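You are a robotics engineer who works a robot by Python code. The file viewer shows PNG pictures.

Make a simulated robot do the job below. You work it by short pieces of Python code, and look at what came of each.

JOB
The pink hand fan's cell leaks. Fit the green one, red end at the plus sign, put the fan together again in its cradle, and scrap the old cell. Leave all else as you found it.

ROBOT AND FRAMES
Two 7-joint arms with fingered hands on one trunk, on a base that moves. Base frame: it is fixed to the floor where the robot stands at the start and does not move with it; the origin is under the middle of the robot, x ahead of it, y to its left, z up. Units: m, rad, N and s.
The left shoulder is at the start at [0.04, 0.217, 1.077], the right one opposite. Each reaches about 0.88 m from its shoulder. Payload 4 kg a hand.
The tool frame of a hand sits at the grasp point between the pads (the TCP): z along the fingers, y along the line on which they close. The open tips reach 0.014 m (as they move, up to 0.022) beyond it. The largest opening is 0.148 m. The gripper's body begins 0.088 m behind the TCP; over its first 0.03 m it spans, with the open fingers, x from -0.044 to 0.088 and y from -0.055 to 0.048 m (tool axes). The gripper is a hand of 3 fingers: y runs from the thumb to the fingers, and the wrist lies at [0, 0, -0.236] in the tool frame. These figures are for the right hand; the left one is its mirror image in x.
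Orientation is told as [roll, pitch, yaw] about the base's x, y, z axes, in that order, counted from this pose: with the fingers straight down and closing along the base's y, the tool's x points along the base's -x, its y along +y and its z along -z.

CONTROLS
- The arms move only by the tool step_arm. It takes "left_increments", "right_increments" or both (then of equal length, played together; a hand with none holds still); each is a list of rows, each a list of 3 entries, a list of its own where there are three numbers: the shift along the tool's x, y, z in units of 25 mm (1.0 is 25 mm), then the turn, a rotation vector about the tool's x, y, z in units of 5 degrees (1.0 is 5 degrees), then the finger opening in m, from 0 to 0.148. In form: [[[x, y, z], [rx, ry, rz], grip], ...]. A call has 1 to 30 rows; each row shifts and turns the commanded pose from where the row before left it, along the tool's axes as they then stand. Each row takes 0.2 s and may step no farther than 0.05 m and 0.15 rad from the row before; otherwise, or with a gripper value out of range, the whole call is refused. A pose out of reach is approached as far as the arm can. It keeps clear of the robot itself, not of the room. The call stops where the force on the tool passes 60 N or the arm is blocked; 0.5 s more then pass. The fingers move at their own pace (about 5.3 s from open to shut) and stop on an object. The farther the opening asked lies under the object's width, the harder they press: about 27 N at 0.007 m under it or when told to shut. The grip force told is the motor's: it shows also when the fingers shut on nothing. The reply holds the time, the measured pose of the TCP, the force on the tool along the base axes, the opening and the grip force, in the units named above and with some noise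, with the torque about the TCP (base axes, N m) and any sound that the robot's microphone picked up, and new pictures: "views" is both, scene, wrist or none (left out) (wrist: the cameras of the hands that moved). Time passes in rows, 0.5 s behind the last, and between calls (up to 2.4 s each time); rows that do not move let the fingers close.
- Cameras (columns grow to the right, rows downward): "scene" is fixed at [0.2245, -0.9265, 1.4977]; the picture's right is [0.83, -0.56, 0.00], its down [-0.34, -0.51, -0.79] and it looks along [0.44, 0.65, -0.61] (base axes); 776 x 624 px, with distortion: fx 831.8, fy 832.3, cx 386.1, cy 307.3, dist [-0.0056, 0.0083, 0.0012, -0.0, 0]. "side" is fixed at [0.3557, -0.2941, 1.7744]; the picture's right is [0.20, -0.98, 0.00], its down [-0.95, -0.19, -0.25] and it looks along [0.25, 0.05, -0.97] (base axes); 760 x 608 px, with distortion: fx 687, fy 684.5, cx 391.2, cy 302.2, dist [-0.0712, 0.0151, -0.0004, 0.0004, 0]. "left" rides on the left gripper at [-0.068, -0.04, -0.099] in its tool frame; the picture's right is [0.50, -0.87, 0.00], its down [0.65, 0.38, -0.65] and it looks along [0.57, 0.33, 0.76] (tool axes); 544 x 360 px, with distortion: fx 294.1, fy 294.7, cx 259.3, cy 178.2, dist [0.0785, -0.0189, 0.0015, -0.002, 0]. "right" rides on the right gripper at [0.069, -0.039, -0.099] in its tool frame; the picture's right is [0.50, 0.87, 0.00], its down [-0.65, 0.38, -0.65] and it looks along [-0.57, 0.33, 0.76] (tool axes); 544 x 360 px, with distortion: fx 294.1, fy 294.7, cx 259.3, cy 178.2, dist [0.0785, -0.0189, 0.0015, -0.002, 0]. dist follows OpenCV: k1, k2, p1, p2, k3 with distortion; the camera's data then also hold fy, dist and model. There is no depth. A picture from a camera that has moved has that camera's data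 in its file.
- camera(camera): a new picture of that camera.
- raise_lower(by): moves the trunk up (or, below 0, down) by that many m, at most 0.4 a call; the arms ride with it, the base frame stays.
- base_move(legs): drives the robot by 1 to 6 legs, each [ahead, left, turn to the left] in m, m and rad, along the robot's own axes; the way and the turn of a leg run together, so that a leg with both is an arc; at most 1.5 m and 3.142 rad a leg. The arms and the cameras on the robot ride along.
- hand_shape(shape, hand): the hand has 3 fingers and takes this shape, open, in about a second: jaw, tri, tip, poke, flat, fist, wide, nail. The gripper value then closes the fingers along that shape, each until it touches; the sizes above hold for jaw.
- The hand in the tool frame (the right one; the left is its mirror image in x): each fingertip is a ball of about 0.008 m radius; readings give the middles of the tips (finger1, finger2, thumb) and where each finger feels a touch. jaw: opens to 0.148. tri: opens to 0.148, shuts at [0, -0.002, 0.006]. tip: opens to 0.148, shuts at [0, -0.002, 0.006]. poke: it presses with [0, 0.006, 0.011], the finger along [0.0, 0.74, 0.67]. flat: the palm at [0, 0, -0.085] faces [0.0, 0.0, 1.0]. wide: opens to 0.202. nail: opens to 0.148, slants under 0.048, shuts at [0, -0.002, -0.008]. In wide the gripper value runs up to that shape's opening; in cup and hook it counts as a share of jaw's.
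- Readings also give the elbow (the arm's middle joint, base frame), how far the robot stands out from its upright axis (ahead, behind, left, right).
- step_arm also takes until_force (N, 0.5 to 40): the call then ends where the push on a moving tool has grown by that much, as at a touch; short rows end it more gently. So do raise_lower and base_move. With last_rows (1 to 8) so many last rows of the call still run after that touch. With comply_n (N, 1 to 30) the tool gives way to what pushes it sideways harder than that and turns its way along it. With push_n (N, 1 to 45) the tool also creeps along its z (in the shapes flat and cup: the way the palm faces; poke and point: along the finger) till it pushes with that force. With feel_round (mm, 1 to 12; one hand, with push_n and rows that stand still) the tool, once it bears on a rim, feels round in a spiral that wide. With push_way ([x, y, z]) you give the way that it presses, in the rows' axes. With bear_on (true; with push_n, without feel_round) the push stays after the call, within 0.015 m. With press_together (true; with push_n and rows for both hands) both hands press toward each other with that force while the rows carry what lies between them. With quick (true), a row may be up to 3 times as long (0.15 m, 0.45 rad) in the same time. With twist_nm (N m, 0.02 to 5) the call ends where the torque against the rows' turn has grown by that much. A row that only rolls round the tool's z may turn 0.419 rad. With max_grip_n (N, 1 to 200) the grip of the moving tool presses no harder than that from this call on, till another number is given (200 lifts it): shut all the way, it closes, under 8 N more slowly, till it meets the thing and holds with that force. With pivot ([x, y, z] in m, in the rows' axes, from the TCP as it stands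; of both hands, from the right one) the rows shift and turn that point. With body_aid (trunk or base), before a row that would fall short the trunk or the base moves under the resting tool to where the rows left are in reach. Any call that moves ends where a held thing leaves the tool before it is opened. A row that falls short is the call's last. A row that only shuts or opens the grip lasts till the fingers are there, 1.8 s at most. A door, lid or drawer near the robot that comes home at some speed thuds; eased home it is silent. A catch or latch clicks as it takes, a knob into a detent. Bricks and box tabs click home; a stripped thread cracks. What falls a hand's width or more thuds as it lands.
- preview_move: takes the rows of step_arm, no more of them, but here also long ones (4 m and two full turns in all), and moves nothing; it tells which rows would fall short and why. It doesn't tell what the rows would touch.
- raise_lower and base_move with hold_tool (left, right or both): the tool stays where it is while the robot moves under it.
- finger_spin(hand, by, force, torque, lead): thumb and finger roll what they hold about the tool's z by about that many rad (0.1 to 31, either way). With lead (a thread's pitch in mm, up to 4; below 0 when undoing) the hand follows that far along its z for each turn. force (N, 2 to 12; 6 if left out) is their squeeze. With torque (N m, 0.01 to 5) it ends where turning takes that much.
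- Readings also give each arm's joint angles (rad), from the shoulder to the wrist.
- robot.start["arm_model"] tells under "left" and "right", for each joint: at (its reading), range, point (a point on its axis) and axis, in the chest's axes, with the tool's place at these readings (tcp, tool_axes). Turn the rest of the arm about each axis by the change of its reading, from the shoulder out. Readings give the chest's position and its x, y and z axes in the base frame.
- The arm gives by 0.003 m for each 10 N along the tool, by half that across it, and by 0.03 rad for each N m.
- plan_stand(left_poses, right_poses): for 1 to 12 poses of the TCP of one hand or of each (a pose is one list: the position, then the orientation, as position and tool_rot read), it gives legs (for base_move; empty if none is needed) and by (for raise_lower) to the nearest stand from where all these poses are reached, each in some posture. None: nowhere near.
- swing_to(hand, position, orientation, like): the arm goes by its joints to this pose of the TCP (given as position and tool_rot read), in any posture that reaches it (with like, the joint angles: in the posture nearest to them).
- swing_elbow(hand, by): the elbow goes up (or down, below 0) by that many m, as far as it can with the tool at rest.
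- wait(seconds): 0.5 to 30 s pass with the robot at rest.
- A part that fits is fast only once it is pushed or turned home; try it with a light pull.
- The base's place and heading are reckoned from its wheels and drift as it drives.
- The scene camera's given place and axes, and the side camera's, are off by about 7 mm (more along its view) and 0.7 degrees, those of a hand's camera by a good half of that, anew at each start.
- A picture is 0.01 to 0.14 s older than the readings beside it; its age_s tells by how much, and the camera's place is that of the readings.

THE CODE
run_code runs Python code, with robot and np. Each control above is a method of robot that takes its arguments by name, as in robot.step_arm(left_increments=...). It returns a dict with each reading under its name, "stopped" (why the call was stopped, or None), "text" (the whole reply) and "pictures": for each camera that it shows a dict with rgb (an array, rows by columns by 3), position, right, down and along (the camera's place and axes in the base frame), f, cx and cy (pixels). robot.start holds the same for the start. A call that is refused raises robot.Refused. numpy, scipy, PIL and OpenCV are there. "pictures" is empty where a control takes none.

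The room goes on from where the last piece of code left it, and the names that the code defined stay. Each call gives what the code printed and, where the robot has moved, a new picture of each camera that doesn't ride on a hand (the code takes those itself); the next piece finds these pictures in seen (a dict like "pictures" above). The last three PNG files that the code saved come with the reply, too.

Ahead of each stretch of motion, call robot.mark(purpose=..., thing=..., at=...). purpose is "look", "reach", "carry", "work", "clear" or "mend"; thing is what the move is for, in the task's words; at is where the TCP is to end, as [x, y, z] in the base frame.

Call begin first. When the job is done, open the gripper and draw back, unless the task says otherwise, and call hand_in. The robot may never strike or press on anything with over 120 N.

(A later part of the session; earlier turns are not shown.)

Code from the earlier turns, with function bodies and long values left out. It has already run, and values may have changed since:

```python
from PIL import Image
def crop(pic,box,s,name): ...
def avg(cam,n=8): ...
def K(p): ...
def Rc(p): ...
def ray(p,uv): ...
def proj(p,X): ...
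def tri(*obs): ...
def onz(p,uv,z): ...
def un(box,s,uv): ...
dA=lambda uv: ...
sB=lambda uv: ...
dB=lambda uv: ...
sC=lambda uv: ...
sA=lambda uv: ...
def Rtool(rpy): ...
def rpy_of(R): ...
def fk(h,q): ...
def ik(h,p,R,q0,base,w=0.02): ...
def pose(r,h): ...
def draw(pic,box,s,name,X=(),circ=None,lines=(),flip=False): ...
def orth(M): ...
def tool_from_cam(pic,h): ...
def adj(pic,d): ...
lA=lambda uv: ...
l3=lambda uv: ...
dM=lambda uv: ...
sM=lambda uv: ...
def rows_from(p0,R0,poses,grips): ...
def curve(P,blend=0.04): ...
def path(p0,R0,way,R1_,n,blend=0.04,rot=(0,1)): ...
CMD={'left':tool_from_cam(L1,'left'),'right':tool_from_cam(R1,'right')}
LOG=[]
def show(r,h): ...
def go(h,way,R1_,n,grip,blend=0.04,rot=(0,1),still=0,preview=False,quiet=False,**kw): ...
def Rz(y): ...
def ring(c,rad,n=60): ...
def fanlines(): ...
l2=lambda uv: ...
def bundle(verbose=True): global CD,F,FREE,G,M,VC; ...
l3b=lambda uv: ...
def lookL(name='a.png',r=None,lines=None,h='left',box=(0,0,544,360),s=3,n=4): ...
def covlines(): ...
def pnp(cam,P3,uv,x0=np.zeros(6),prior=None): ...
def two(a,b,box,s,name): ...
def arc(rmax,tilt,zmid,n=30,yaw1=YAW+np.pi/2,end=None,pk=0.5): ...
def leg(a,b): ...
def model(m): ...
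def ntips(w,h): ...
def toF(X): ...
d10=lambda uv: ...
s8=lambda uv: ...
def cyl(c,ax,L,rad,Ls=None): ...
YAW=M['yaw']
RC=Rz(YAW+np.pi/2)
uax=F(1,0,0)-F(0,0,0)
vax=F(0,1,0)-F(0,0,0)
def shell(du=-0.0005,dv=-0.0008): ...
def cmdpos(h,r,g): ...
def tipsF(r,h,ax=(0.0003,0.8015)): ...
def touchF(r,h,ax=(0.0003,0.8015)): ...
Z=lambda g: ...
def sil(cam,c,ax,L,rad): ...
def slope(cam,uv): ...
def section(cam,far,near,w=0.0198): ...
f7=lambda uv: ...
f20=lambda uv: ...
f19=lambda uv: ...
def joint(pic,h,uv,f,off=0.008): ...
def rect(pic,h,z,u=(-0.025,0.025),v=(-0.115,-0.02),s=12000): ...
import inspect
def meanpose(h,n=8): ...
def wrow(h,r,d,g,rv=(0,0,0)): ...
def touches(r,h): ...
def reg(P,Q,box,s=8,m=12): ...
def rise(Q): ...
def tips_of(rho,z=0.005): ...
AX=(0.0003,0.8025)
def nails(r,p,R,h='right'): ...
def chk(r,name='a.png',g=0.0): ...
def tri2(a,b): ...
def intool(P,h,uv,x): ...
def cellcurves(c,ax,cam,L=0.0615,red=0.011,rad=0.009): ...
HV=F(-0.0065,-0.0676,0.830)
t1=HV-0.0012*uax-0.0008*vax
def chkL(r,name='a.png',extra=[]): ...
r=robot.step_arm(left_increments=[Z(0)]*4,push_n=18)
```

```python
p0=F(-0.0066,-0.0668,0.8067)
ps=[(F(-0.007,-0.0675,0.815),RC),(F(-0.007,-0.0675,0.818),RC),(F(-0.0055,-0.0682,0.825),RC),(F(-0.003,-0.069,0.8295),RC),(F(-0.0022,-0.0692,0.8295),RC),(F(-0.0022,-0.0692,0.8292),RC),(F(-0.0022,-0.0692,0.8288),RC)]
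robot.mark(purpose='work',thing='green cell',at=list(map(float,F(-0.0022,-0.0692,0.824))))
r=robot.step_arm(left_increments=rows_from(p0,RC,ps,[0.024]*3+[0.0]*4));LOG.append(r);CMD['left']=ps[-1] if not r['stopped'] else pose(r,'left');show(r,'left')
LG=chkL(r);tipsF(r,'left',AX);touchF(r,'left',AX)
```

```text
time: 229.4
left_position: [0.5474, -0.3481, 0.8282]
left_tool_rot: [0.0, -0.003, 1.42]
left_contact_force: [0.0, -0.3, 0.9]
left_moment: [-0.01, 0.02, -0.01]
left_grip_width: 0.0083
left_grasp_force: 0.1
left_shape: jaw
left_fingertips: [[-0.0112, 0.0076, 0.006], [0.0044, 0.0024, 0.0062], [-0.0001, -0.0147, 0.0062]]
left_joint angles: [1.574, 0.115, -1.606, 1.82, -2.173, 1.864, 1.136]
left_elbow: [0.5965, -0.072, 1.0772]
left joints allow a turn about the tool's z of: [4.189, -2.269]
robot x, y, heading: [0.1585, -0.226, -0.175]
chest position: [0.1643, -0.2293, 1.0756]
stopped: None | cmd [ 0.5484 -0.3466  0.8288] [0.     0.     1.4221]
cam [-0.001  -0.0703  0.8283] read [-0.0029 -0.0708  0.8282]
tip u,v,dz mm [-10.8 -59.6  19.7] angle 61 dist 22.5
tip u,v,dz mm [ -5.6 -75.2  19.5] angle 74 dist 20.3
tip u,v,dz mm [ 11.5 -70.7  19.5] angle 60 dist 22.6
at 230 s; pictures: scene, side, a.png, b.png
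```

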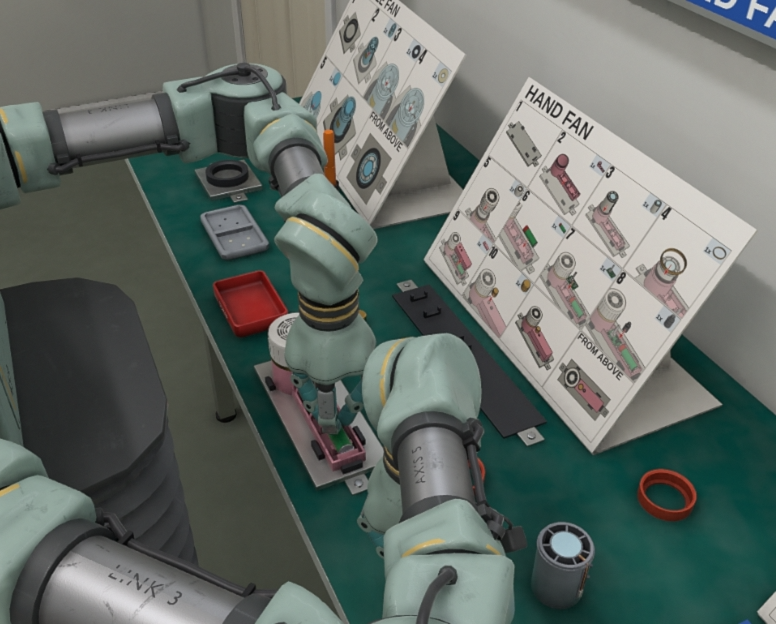

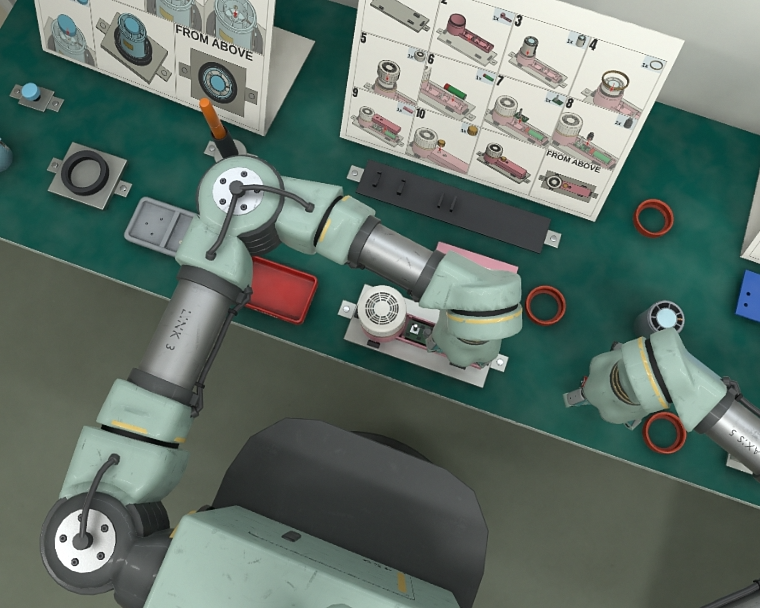

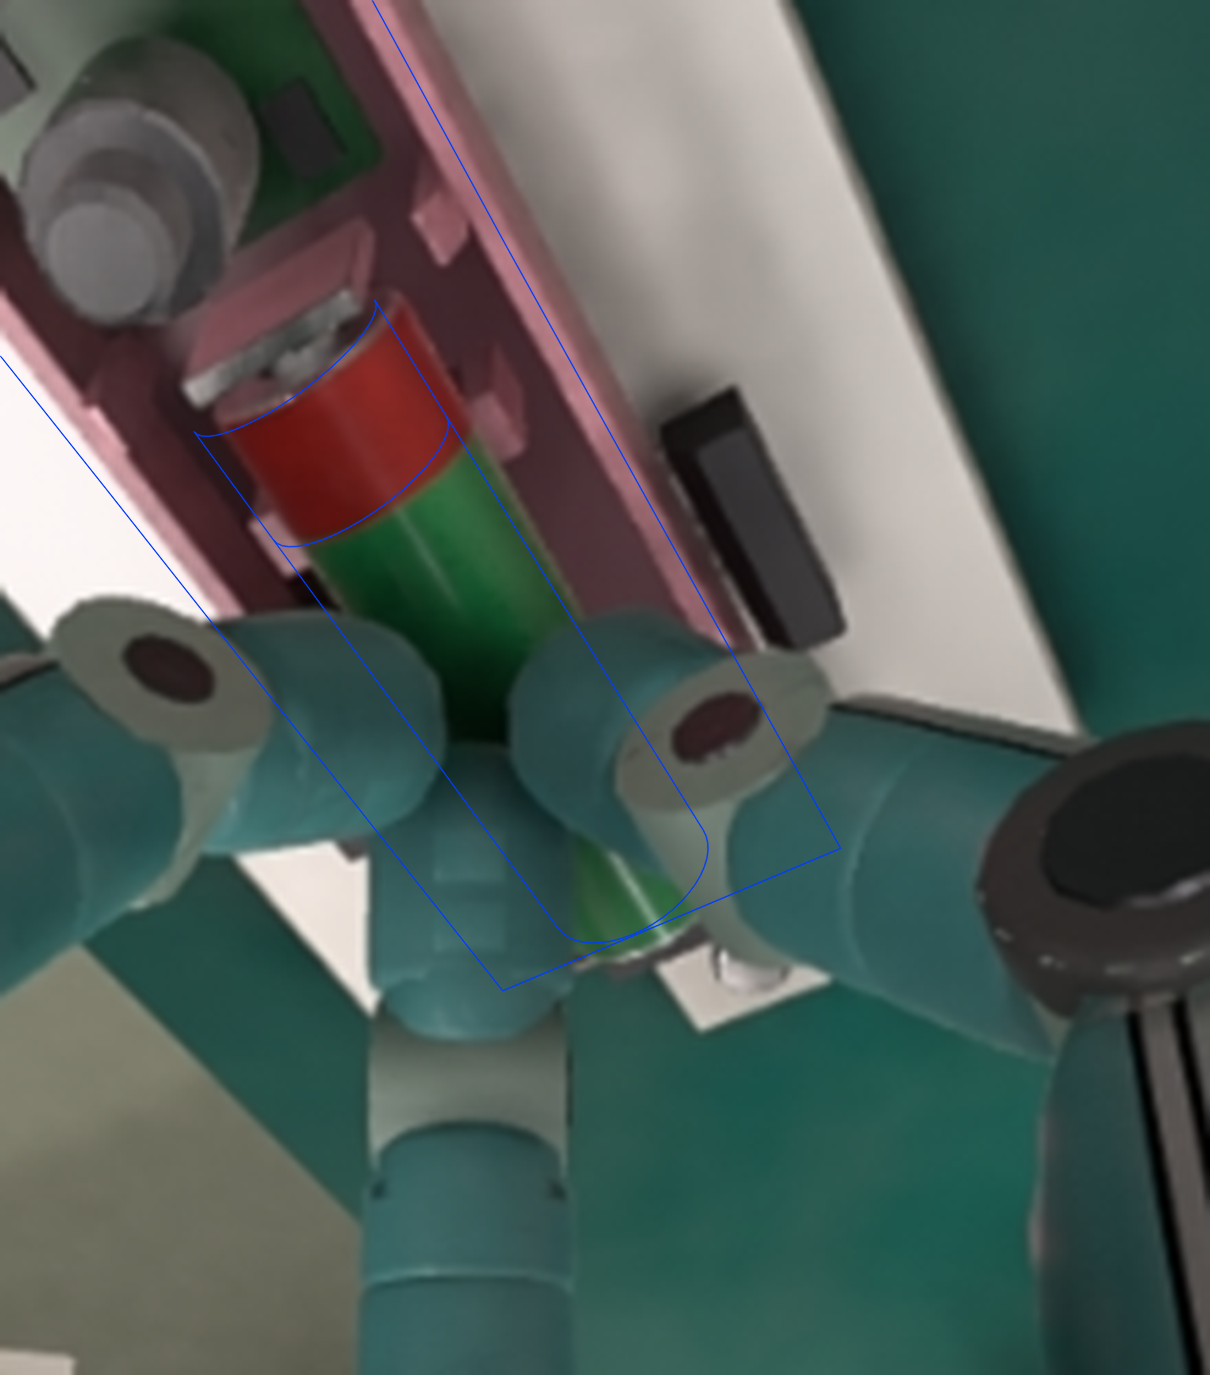

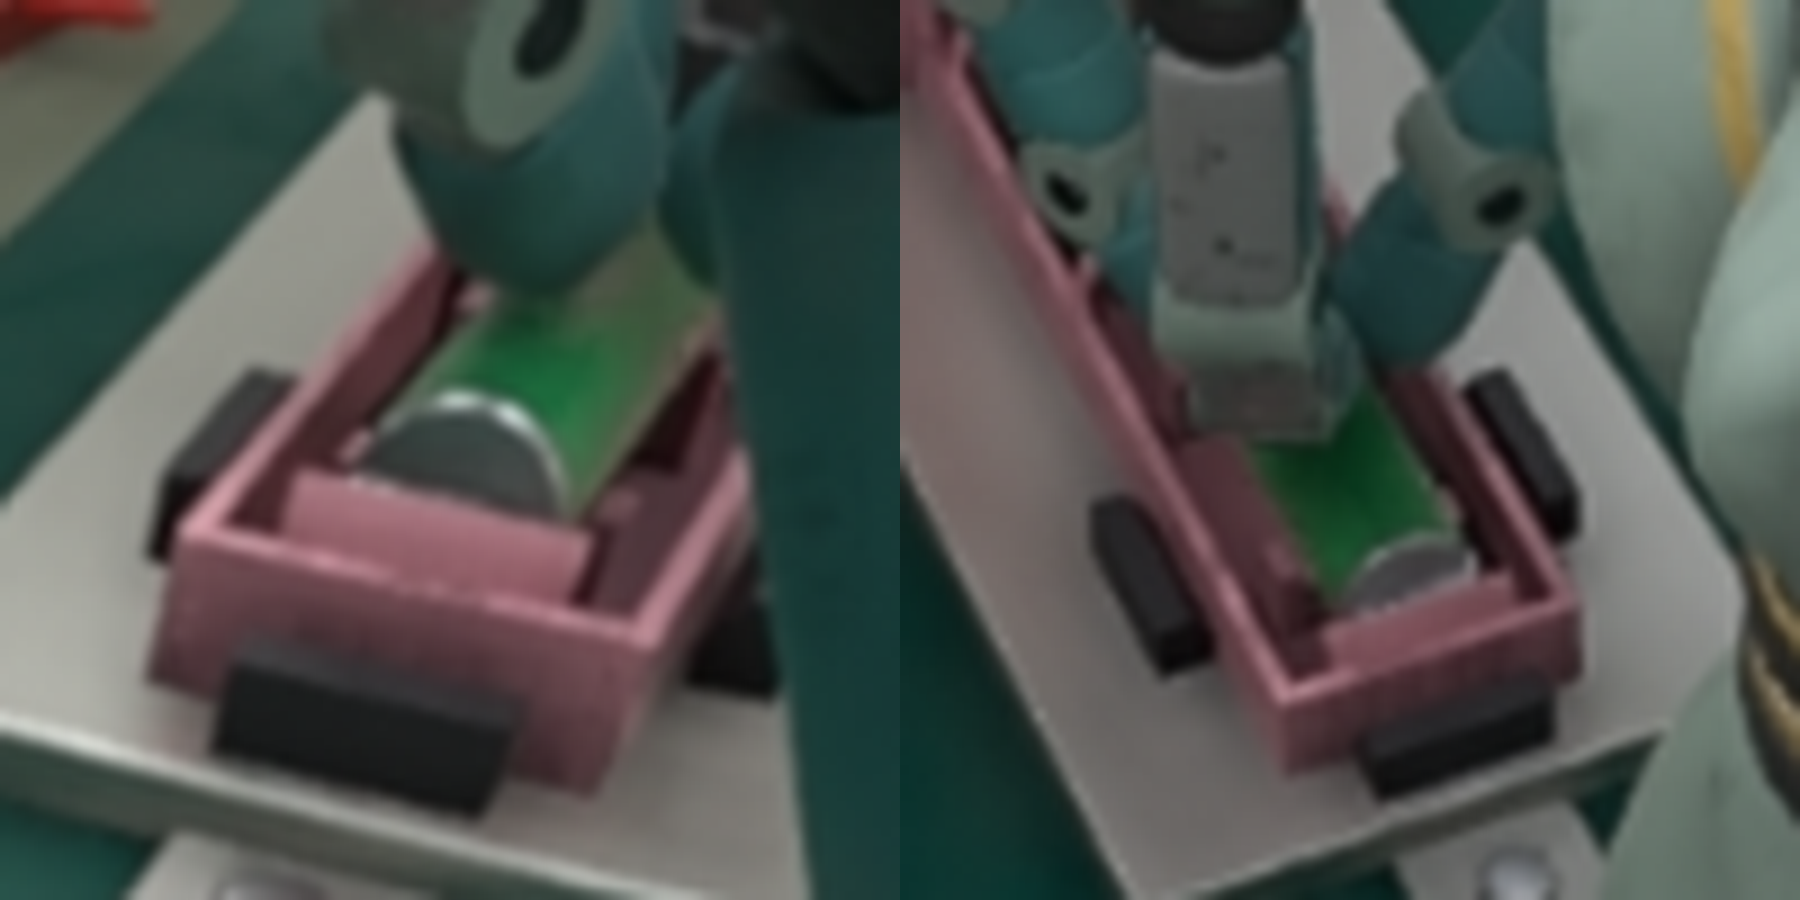

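```python
r=robot.step_arm(left_increments=[Z(0)]*6,push_n=17);LOG.append(r);show(r,'left')
LH=chkL(r);tipsF(r,'left',AX);touchF(r,'left',AX);print(toF(cmdpos('left',r,0)))
```

```text
time: 230.9
left_position: [0.5458, -0.3472, 0.8251]
left_tool_rot: [0.0, -0.005, 1.422]
left_contact_force: [-2.7, 4.0, 16.1]
left_mean force: [-2.0, 2.47, 12.46]
left_moment: [0.11, 0.01, 0.03]
left_grip_width: 0.0
left_grasp_force: 3.1
left_shape: jaw
left_fingertips: [[-0.0081, 0.0043, 0.0066], [0.0052, 0.0018, 0.0061], [0.0003, -0.0087, 0.0059]]
left_touch: [[-0.0081, 0.0002, 0.0136], [0.003, -0.0012, 0.0095], -]
left_joint angles: [1.567, 0.112, -1.611, 1.815, -2.176, 1.861, 1.138]
left_elbow: [0.5992, -0.0753, 1.0766]
left joints allow a turn about the tool's z of: [4.189, -2.269]
robot x, y, heading: [0.1584, -0.2259, -0.175]
chest position: [0.1623, -0.2292, 1.0748]
heard: snap
stopped: None | cmd [ 0.5484 -0.3466  0.8288] [0.     0.     1.4221]
cam [-0.0038 -0.0696  0.825 ] read [-0.0046 -0.0701  0.8251]
tip u,v,dz mm [ -9.2 -62.   16. ] angle 60 dist 18.5
tip u,v,dz mm [ -6.7 -75.3  16.5] angle 68 dist 17.8
tip u,v,dz mm [  3.8 -70.4  16.7] angle 77 dist 17.1
  touch [ -5.1 -62.    9. ]
  touch [ -3.7 -73.1  13.1]
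[-0.0024 -0.07    0.8179]
at 231 s; pictures: scene, side, a.png, b.png
```

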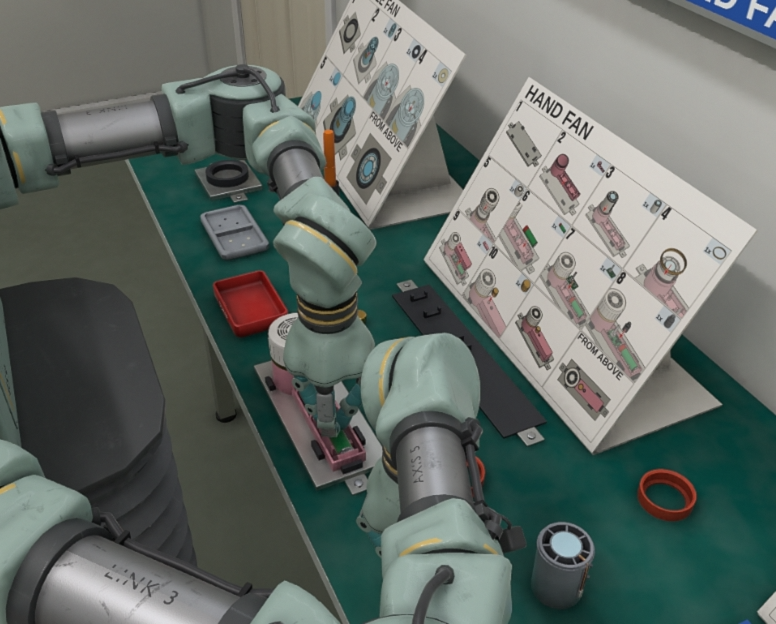

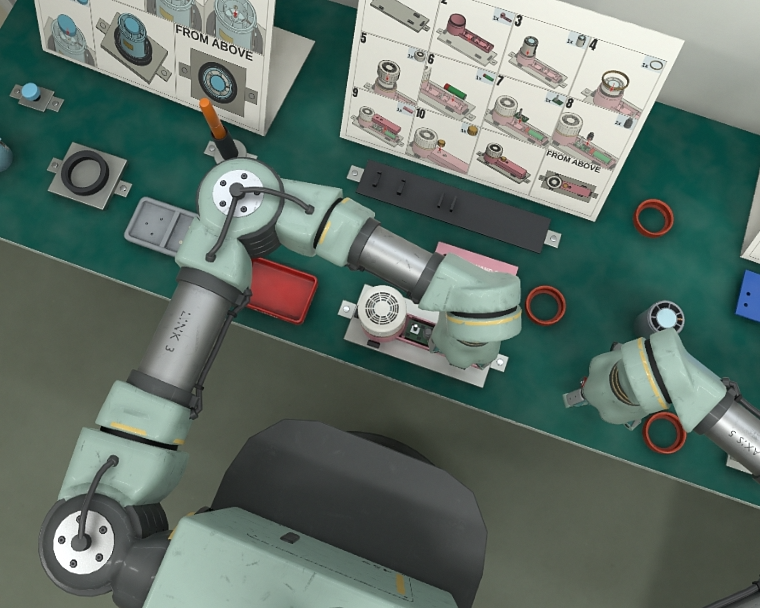

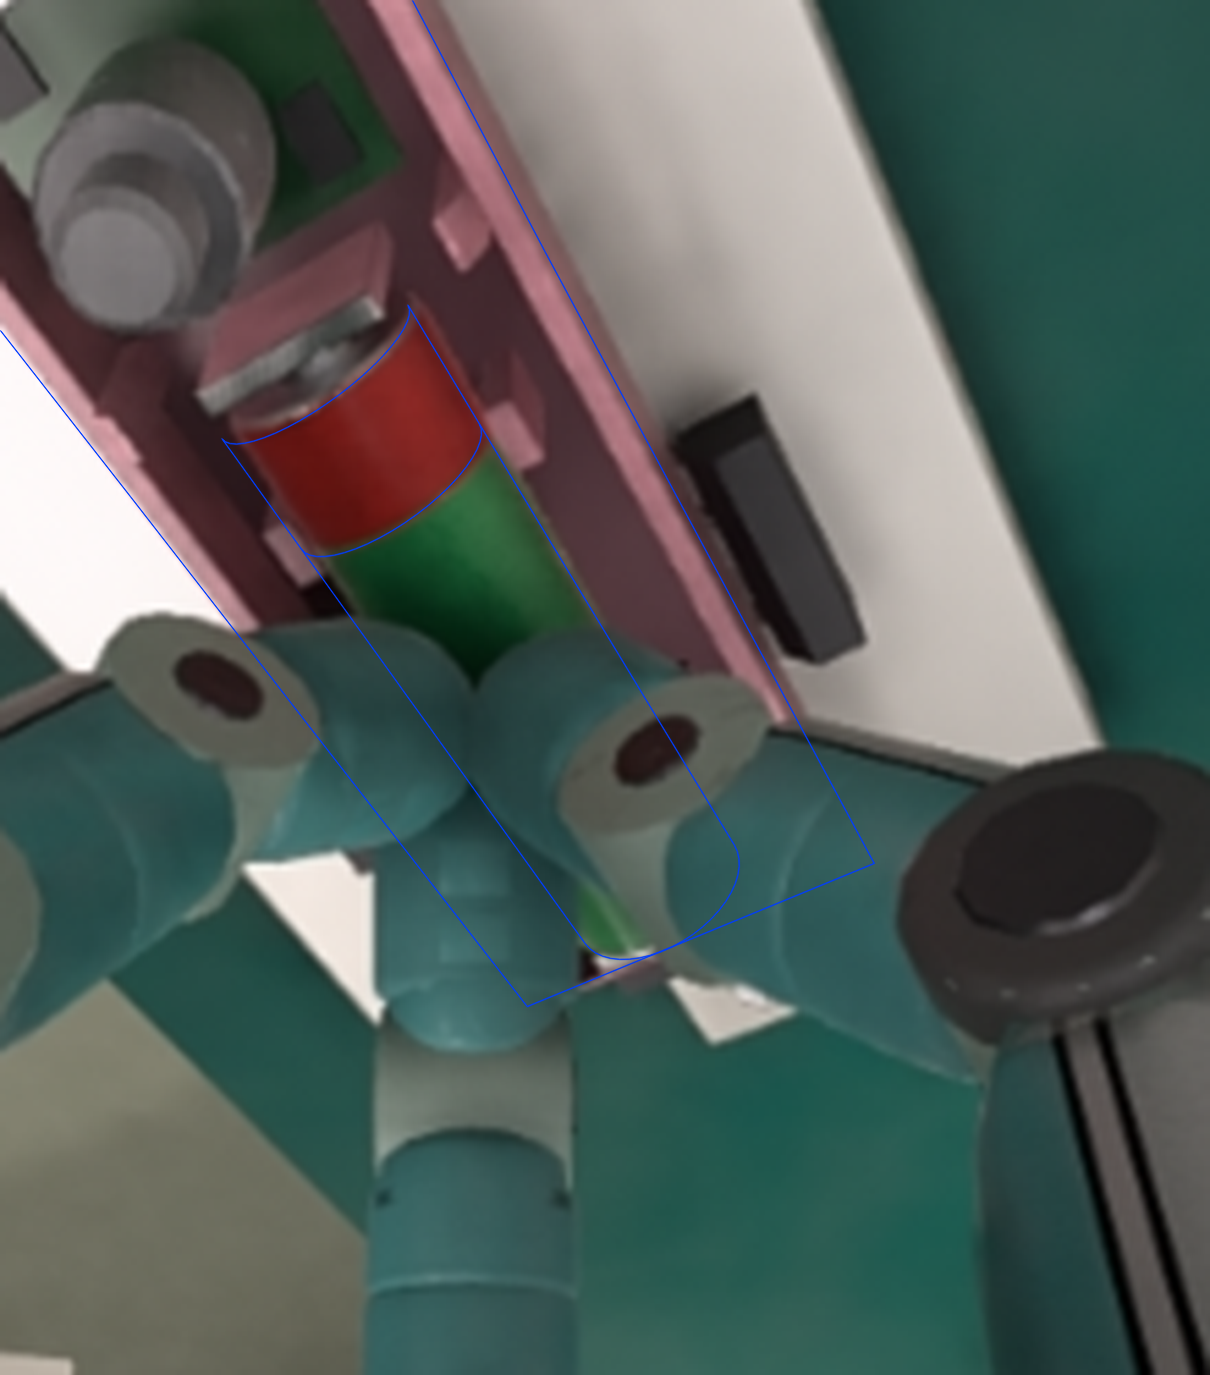

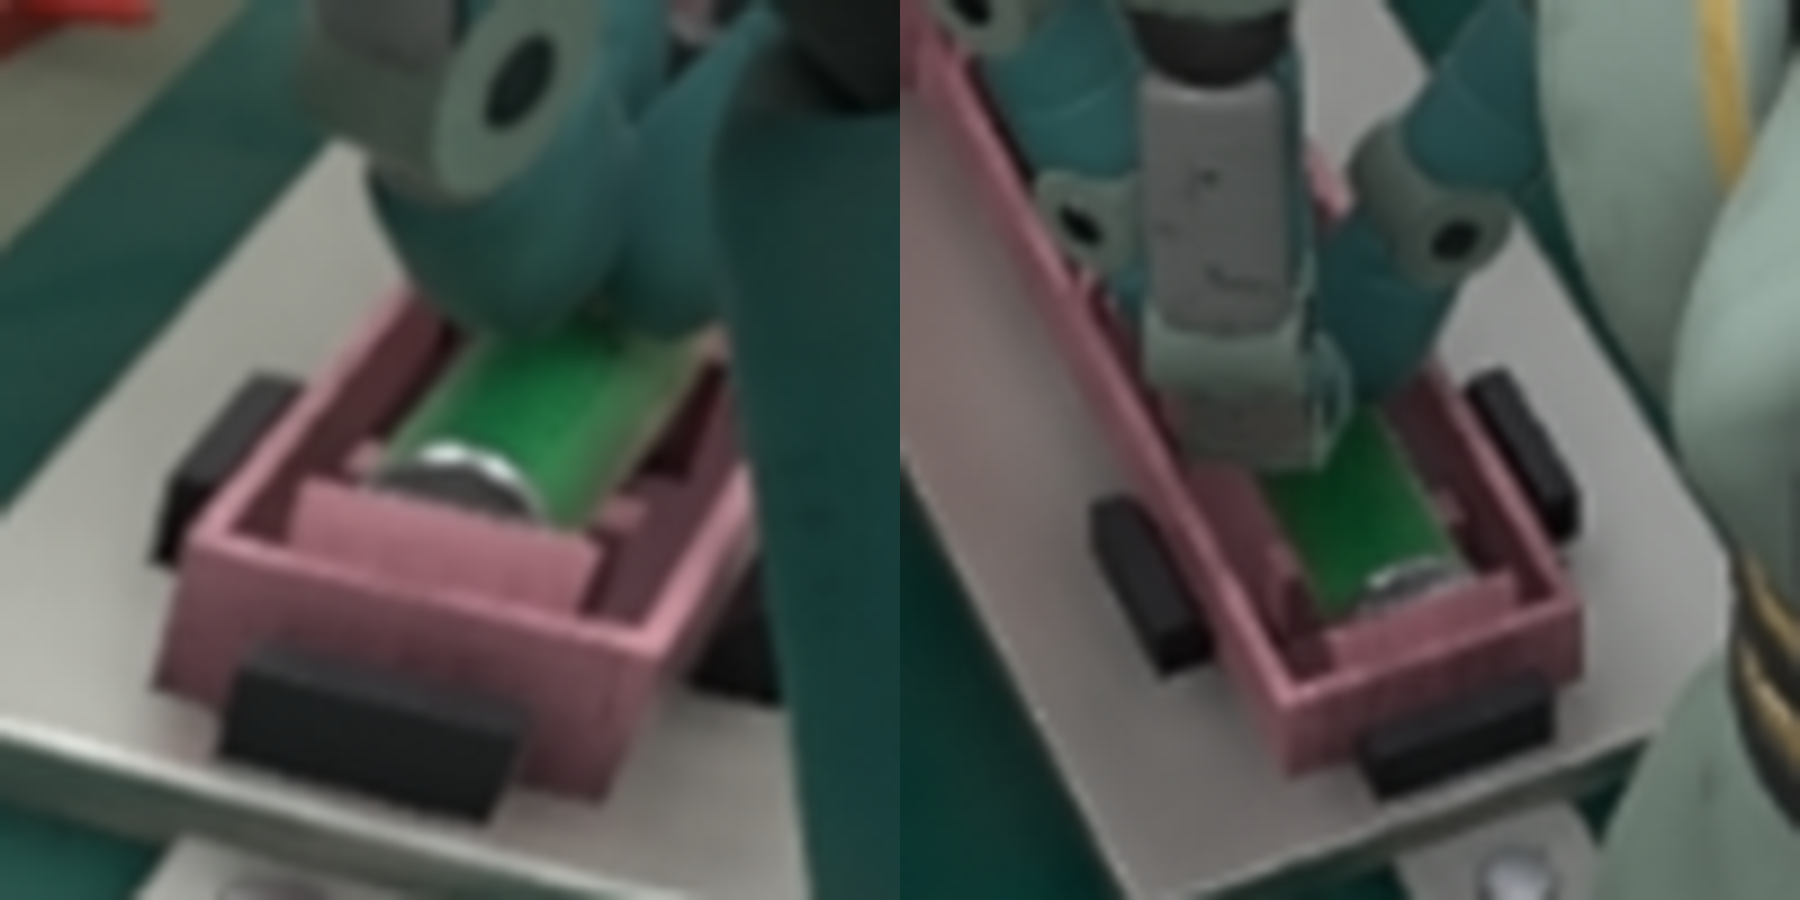

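```python
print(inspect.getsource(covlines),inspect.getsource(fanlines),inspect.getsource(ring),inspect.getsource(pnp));print(M)
S,_=avg('scene',12);D,_=avg('side',12)
crop(D,(420,225,530,305),12,'a.png');crop(D,(335,210,385,260),14,'b.png');crop(S,(335,295,385,345),14,'c.png')
```

```text
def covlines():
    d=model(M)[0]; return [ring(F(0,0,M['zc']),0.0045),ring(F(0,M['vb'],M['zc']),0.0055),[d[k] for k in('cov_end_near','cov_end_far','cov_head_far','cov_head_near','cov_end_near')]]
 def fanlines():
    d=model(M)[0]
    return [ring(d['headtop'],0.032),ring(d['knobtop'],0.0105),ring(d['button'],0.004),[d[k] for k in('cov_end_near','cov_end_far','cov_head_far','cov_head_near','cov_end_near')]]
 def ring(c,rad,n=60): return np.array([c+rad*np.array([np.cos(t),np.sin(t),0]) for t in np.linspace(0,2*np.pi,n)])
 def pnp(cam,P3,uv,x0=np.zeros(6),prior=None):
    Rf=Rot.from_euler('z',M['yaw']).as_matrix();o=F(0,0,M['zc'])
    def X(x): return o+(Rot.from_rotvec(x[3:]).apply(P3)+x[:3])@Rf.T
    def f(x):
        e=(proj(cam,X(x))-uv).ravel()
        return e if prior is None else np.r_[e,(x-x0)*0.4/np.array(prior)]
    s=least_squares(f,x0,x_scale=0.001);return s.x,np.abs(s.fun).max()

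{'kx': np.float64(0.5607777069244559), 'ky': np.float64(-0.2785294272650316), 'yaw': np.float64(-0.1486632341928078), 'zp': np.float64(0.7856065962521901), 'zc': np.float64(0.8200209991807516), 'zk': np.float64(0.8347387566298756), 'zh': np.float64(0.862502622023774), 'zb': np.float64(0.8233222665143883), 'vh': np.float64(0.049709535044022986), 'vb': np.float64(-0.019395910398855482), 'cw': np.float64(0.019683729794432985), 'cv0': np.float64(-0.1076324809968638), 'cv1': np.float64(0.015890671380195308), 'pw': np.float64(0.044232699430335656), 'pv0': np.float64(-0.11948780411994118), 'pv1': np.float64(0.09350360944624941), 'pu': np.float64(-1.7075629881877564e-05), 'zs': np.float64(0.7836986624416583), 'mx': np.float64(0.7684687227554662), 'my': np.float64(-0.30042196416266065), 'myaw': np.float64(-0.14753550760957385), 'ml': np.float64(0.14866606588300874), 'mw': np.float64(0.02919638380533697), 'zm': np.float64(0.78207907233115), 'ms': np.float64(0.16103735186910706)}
at 231 s; pictures: a.png, b.png, c.png
```

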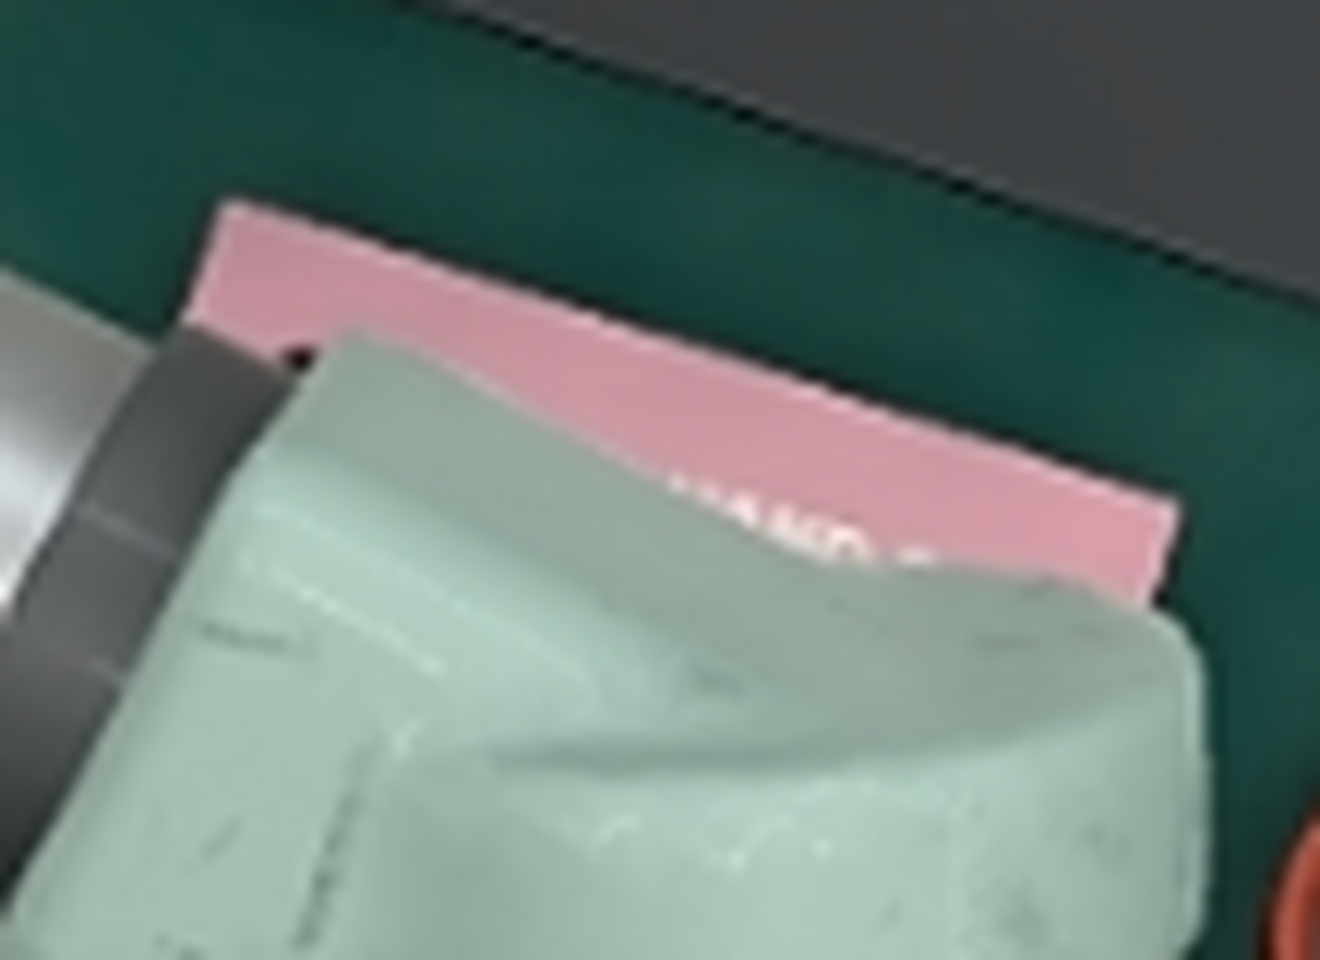

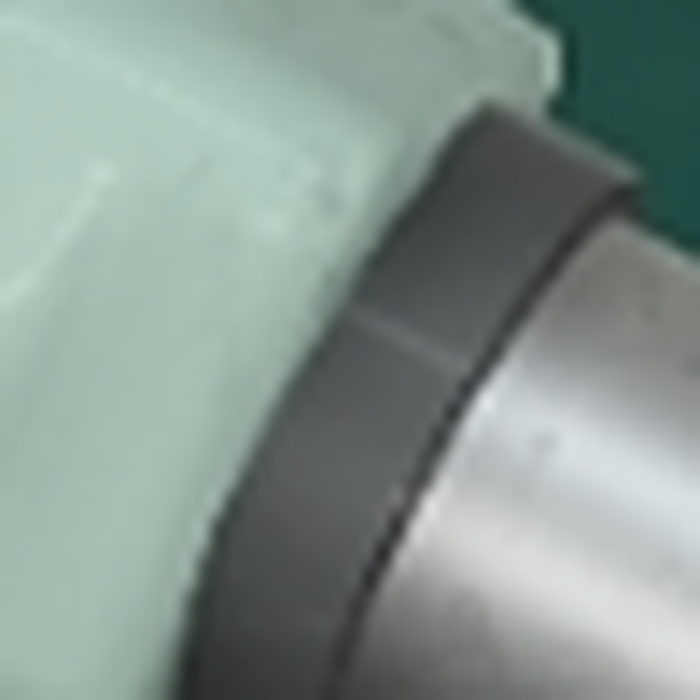

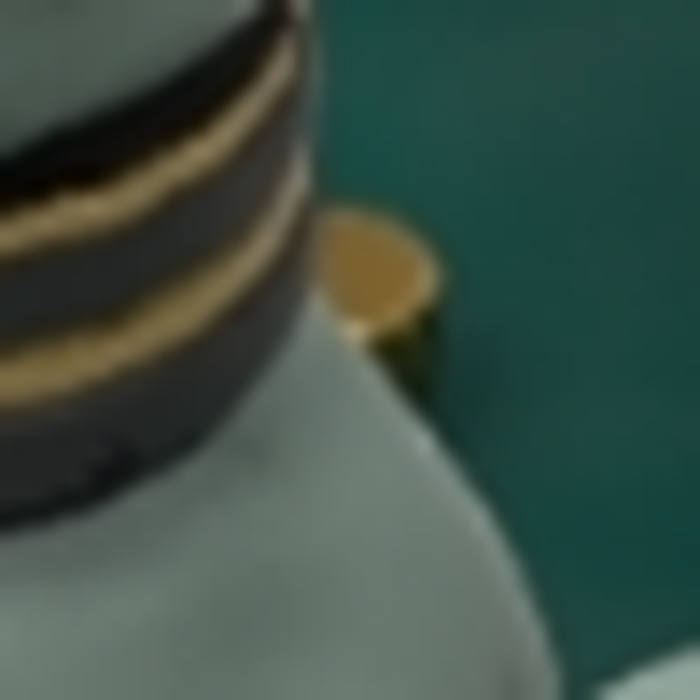

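```python
Da=adj(D,CD['side']);a,b=[onz(Da,un((420,225,530,305),12,uv),0.798) for uv in[(225,196),(1183,499)]]
print(toF(a),toF(b),np.linalg.norm(a-b));ev=(a-b)/np.linalg.norm(a-b);eu=np.cross(ev,[0,0,1]);cy=np.arctan2(eu[1],eu[0]);print(cy,YAW)
CC=(a+b)/2-0.0197*eu;print(CC,toF(CC))
def covat(c,R):
    # c: middle of the top face, R columns u,v,z
    w,l=0.0197,0.06176;o=c+R[:,1]*0.04587
    rg=lambda x,rad:np.array([x+rad*(R[:,0]*np.cos(t)+R[:,1]*np.sin(t)) for t in np.linspace(0,6.283,40)])
    q=np.array([c+R[:,0]*i*w+R[:,1]*j*l for i,j in[(1,1),(1,0),(1,-1),(-1,-1),(-1,0),(-1,1),(1,1)]])
    return [rg(o,0.0045),rg(o+R[:,1]*M['vb'],0.0055),q,q-R[:,2]*0.019]
RCov=Rz(cy+np.pi/2);PC=CC-0.0105*eu;PC[2]=0.797
CMD['left']=(F(-0.0024,-0.07,0.8179),RC)
robot.mark(purpose='reach',thing='fan cover',at=list(map(float,PC)))
r=go('left',[F(-0.002,-0.07,0.845),PC+[0,0,0.048],PC+[0,0,0.03]],RCov,13,[0.02]*2+[0.08]*11,blend=0.015,rot=(0.2,1));print(r['right_grip_width'],r['right_grasp_force'])
Ruv=np.c_[eu,ev,[0,0,1]]
LI=lookL('a.png',r,covat(CC,Ruv),s=2.8)
S,_=avg('scene',12);D,_=avg('side',12);crop(D,(390,300,500,380),12,'b.png');crop(S,(270,360,410,490),9,'c.png')
```

```text
[0.1402 0.0107 0.798 ] [ 0.1426 -0.1134  0.798 ] 0.12407495940481432
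-0.12977253406645384 -0.1486632341928078
[ 0.6735 -0.3477  0.798 ] [ 0.1217 -0.0517  0.798 ]
time: 234.0
left_position: [0.6622, -0.3466, 0.8274]
left_tool_rot: [-0.001, -0.002, 1.439]
left_contact_force: [-0.9, -0.3, -0.7]
left_moment: [0.01, 0.02, 0.04]
left_grip_width: 0.0796
left_grasp_force: 0.0
left_shape: jaw
left_fingertips: [[-0.0419, 0.0239, 0.0057], [0.0407, 0.0242, 0.0056], [0.0002, -0.0476, 0.0062]]
left_joint angles: [1.604, 0.113, -1.66, 1.41, -2.093, 1.801, 0.773]
left_elbow: [0.6018, -0.072, 1.0867]
left joints allow a turn about the tool's z of: [3.84, -2.618]
robot x, y, heading: [0.1585, -0.226, -0.175]
chest position: [0.1643, -0.2299, 1.076]
stopped: None | cmd [ 0.6631 -0.3463  0.827 ] [0.    0.    1.441]
0.0113 13.9
tool by cam [ 0.6624 -0.3465  0.826 ] [-0.0024  0.0001  1.4353]
at 234 s; pictures: scene, side, a.png, b.png, c.png
```

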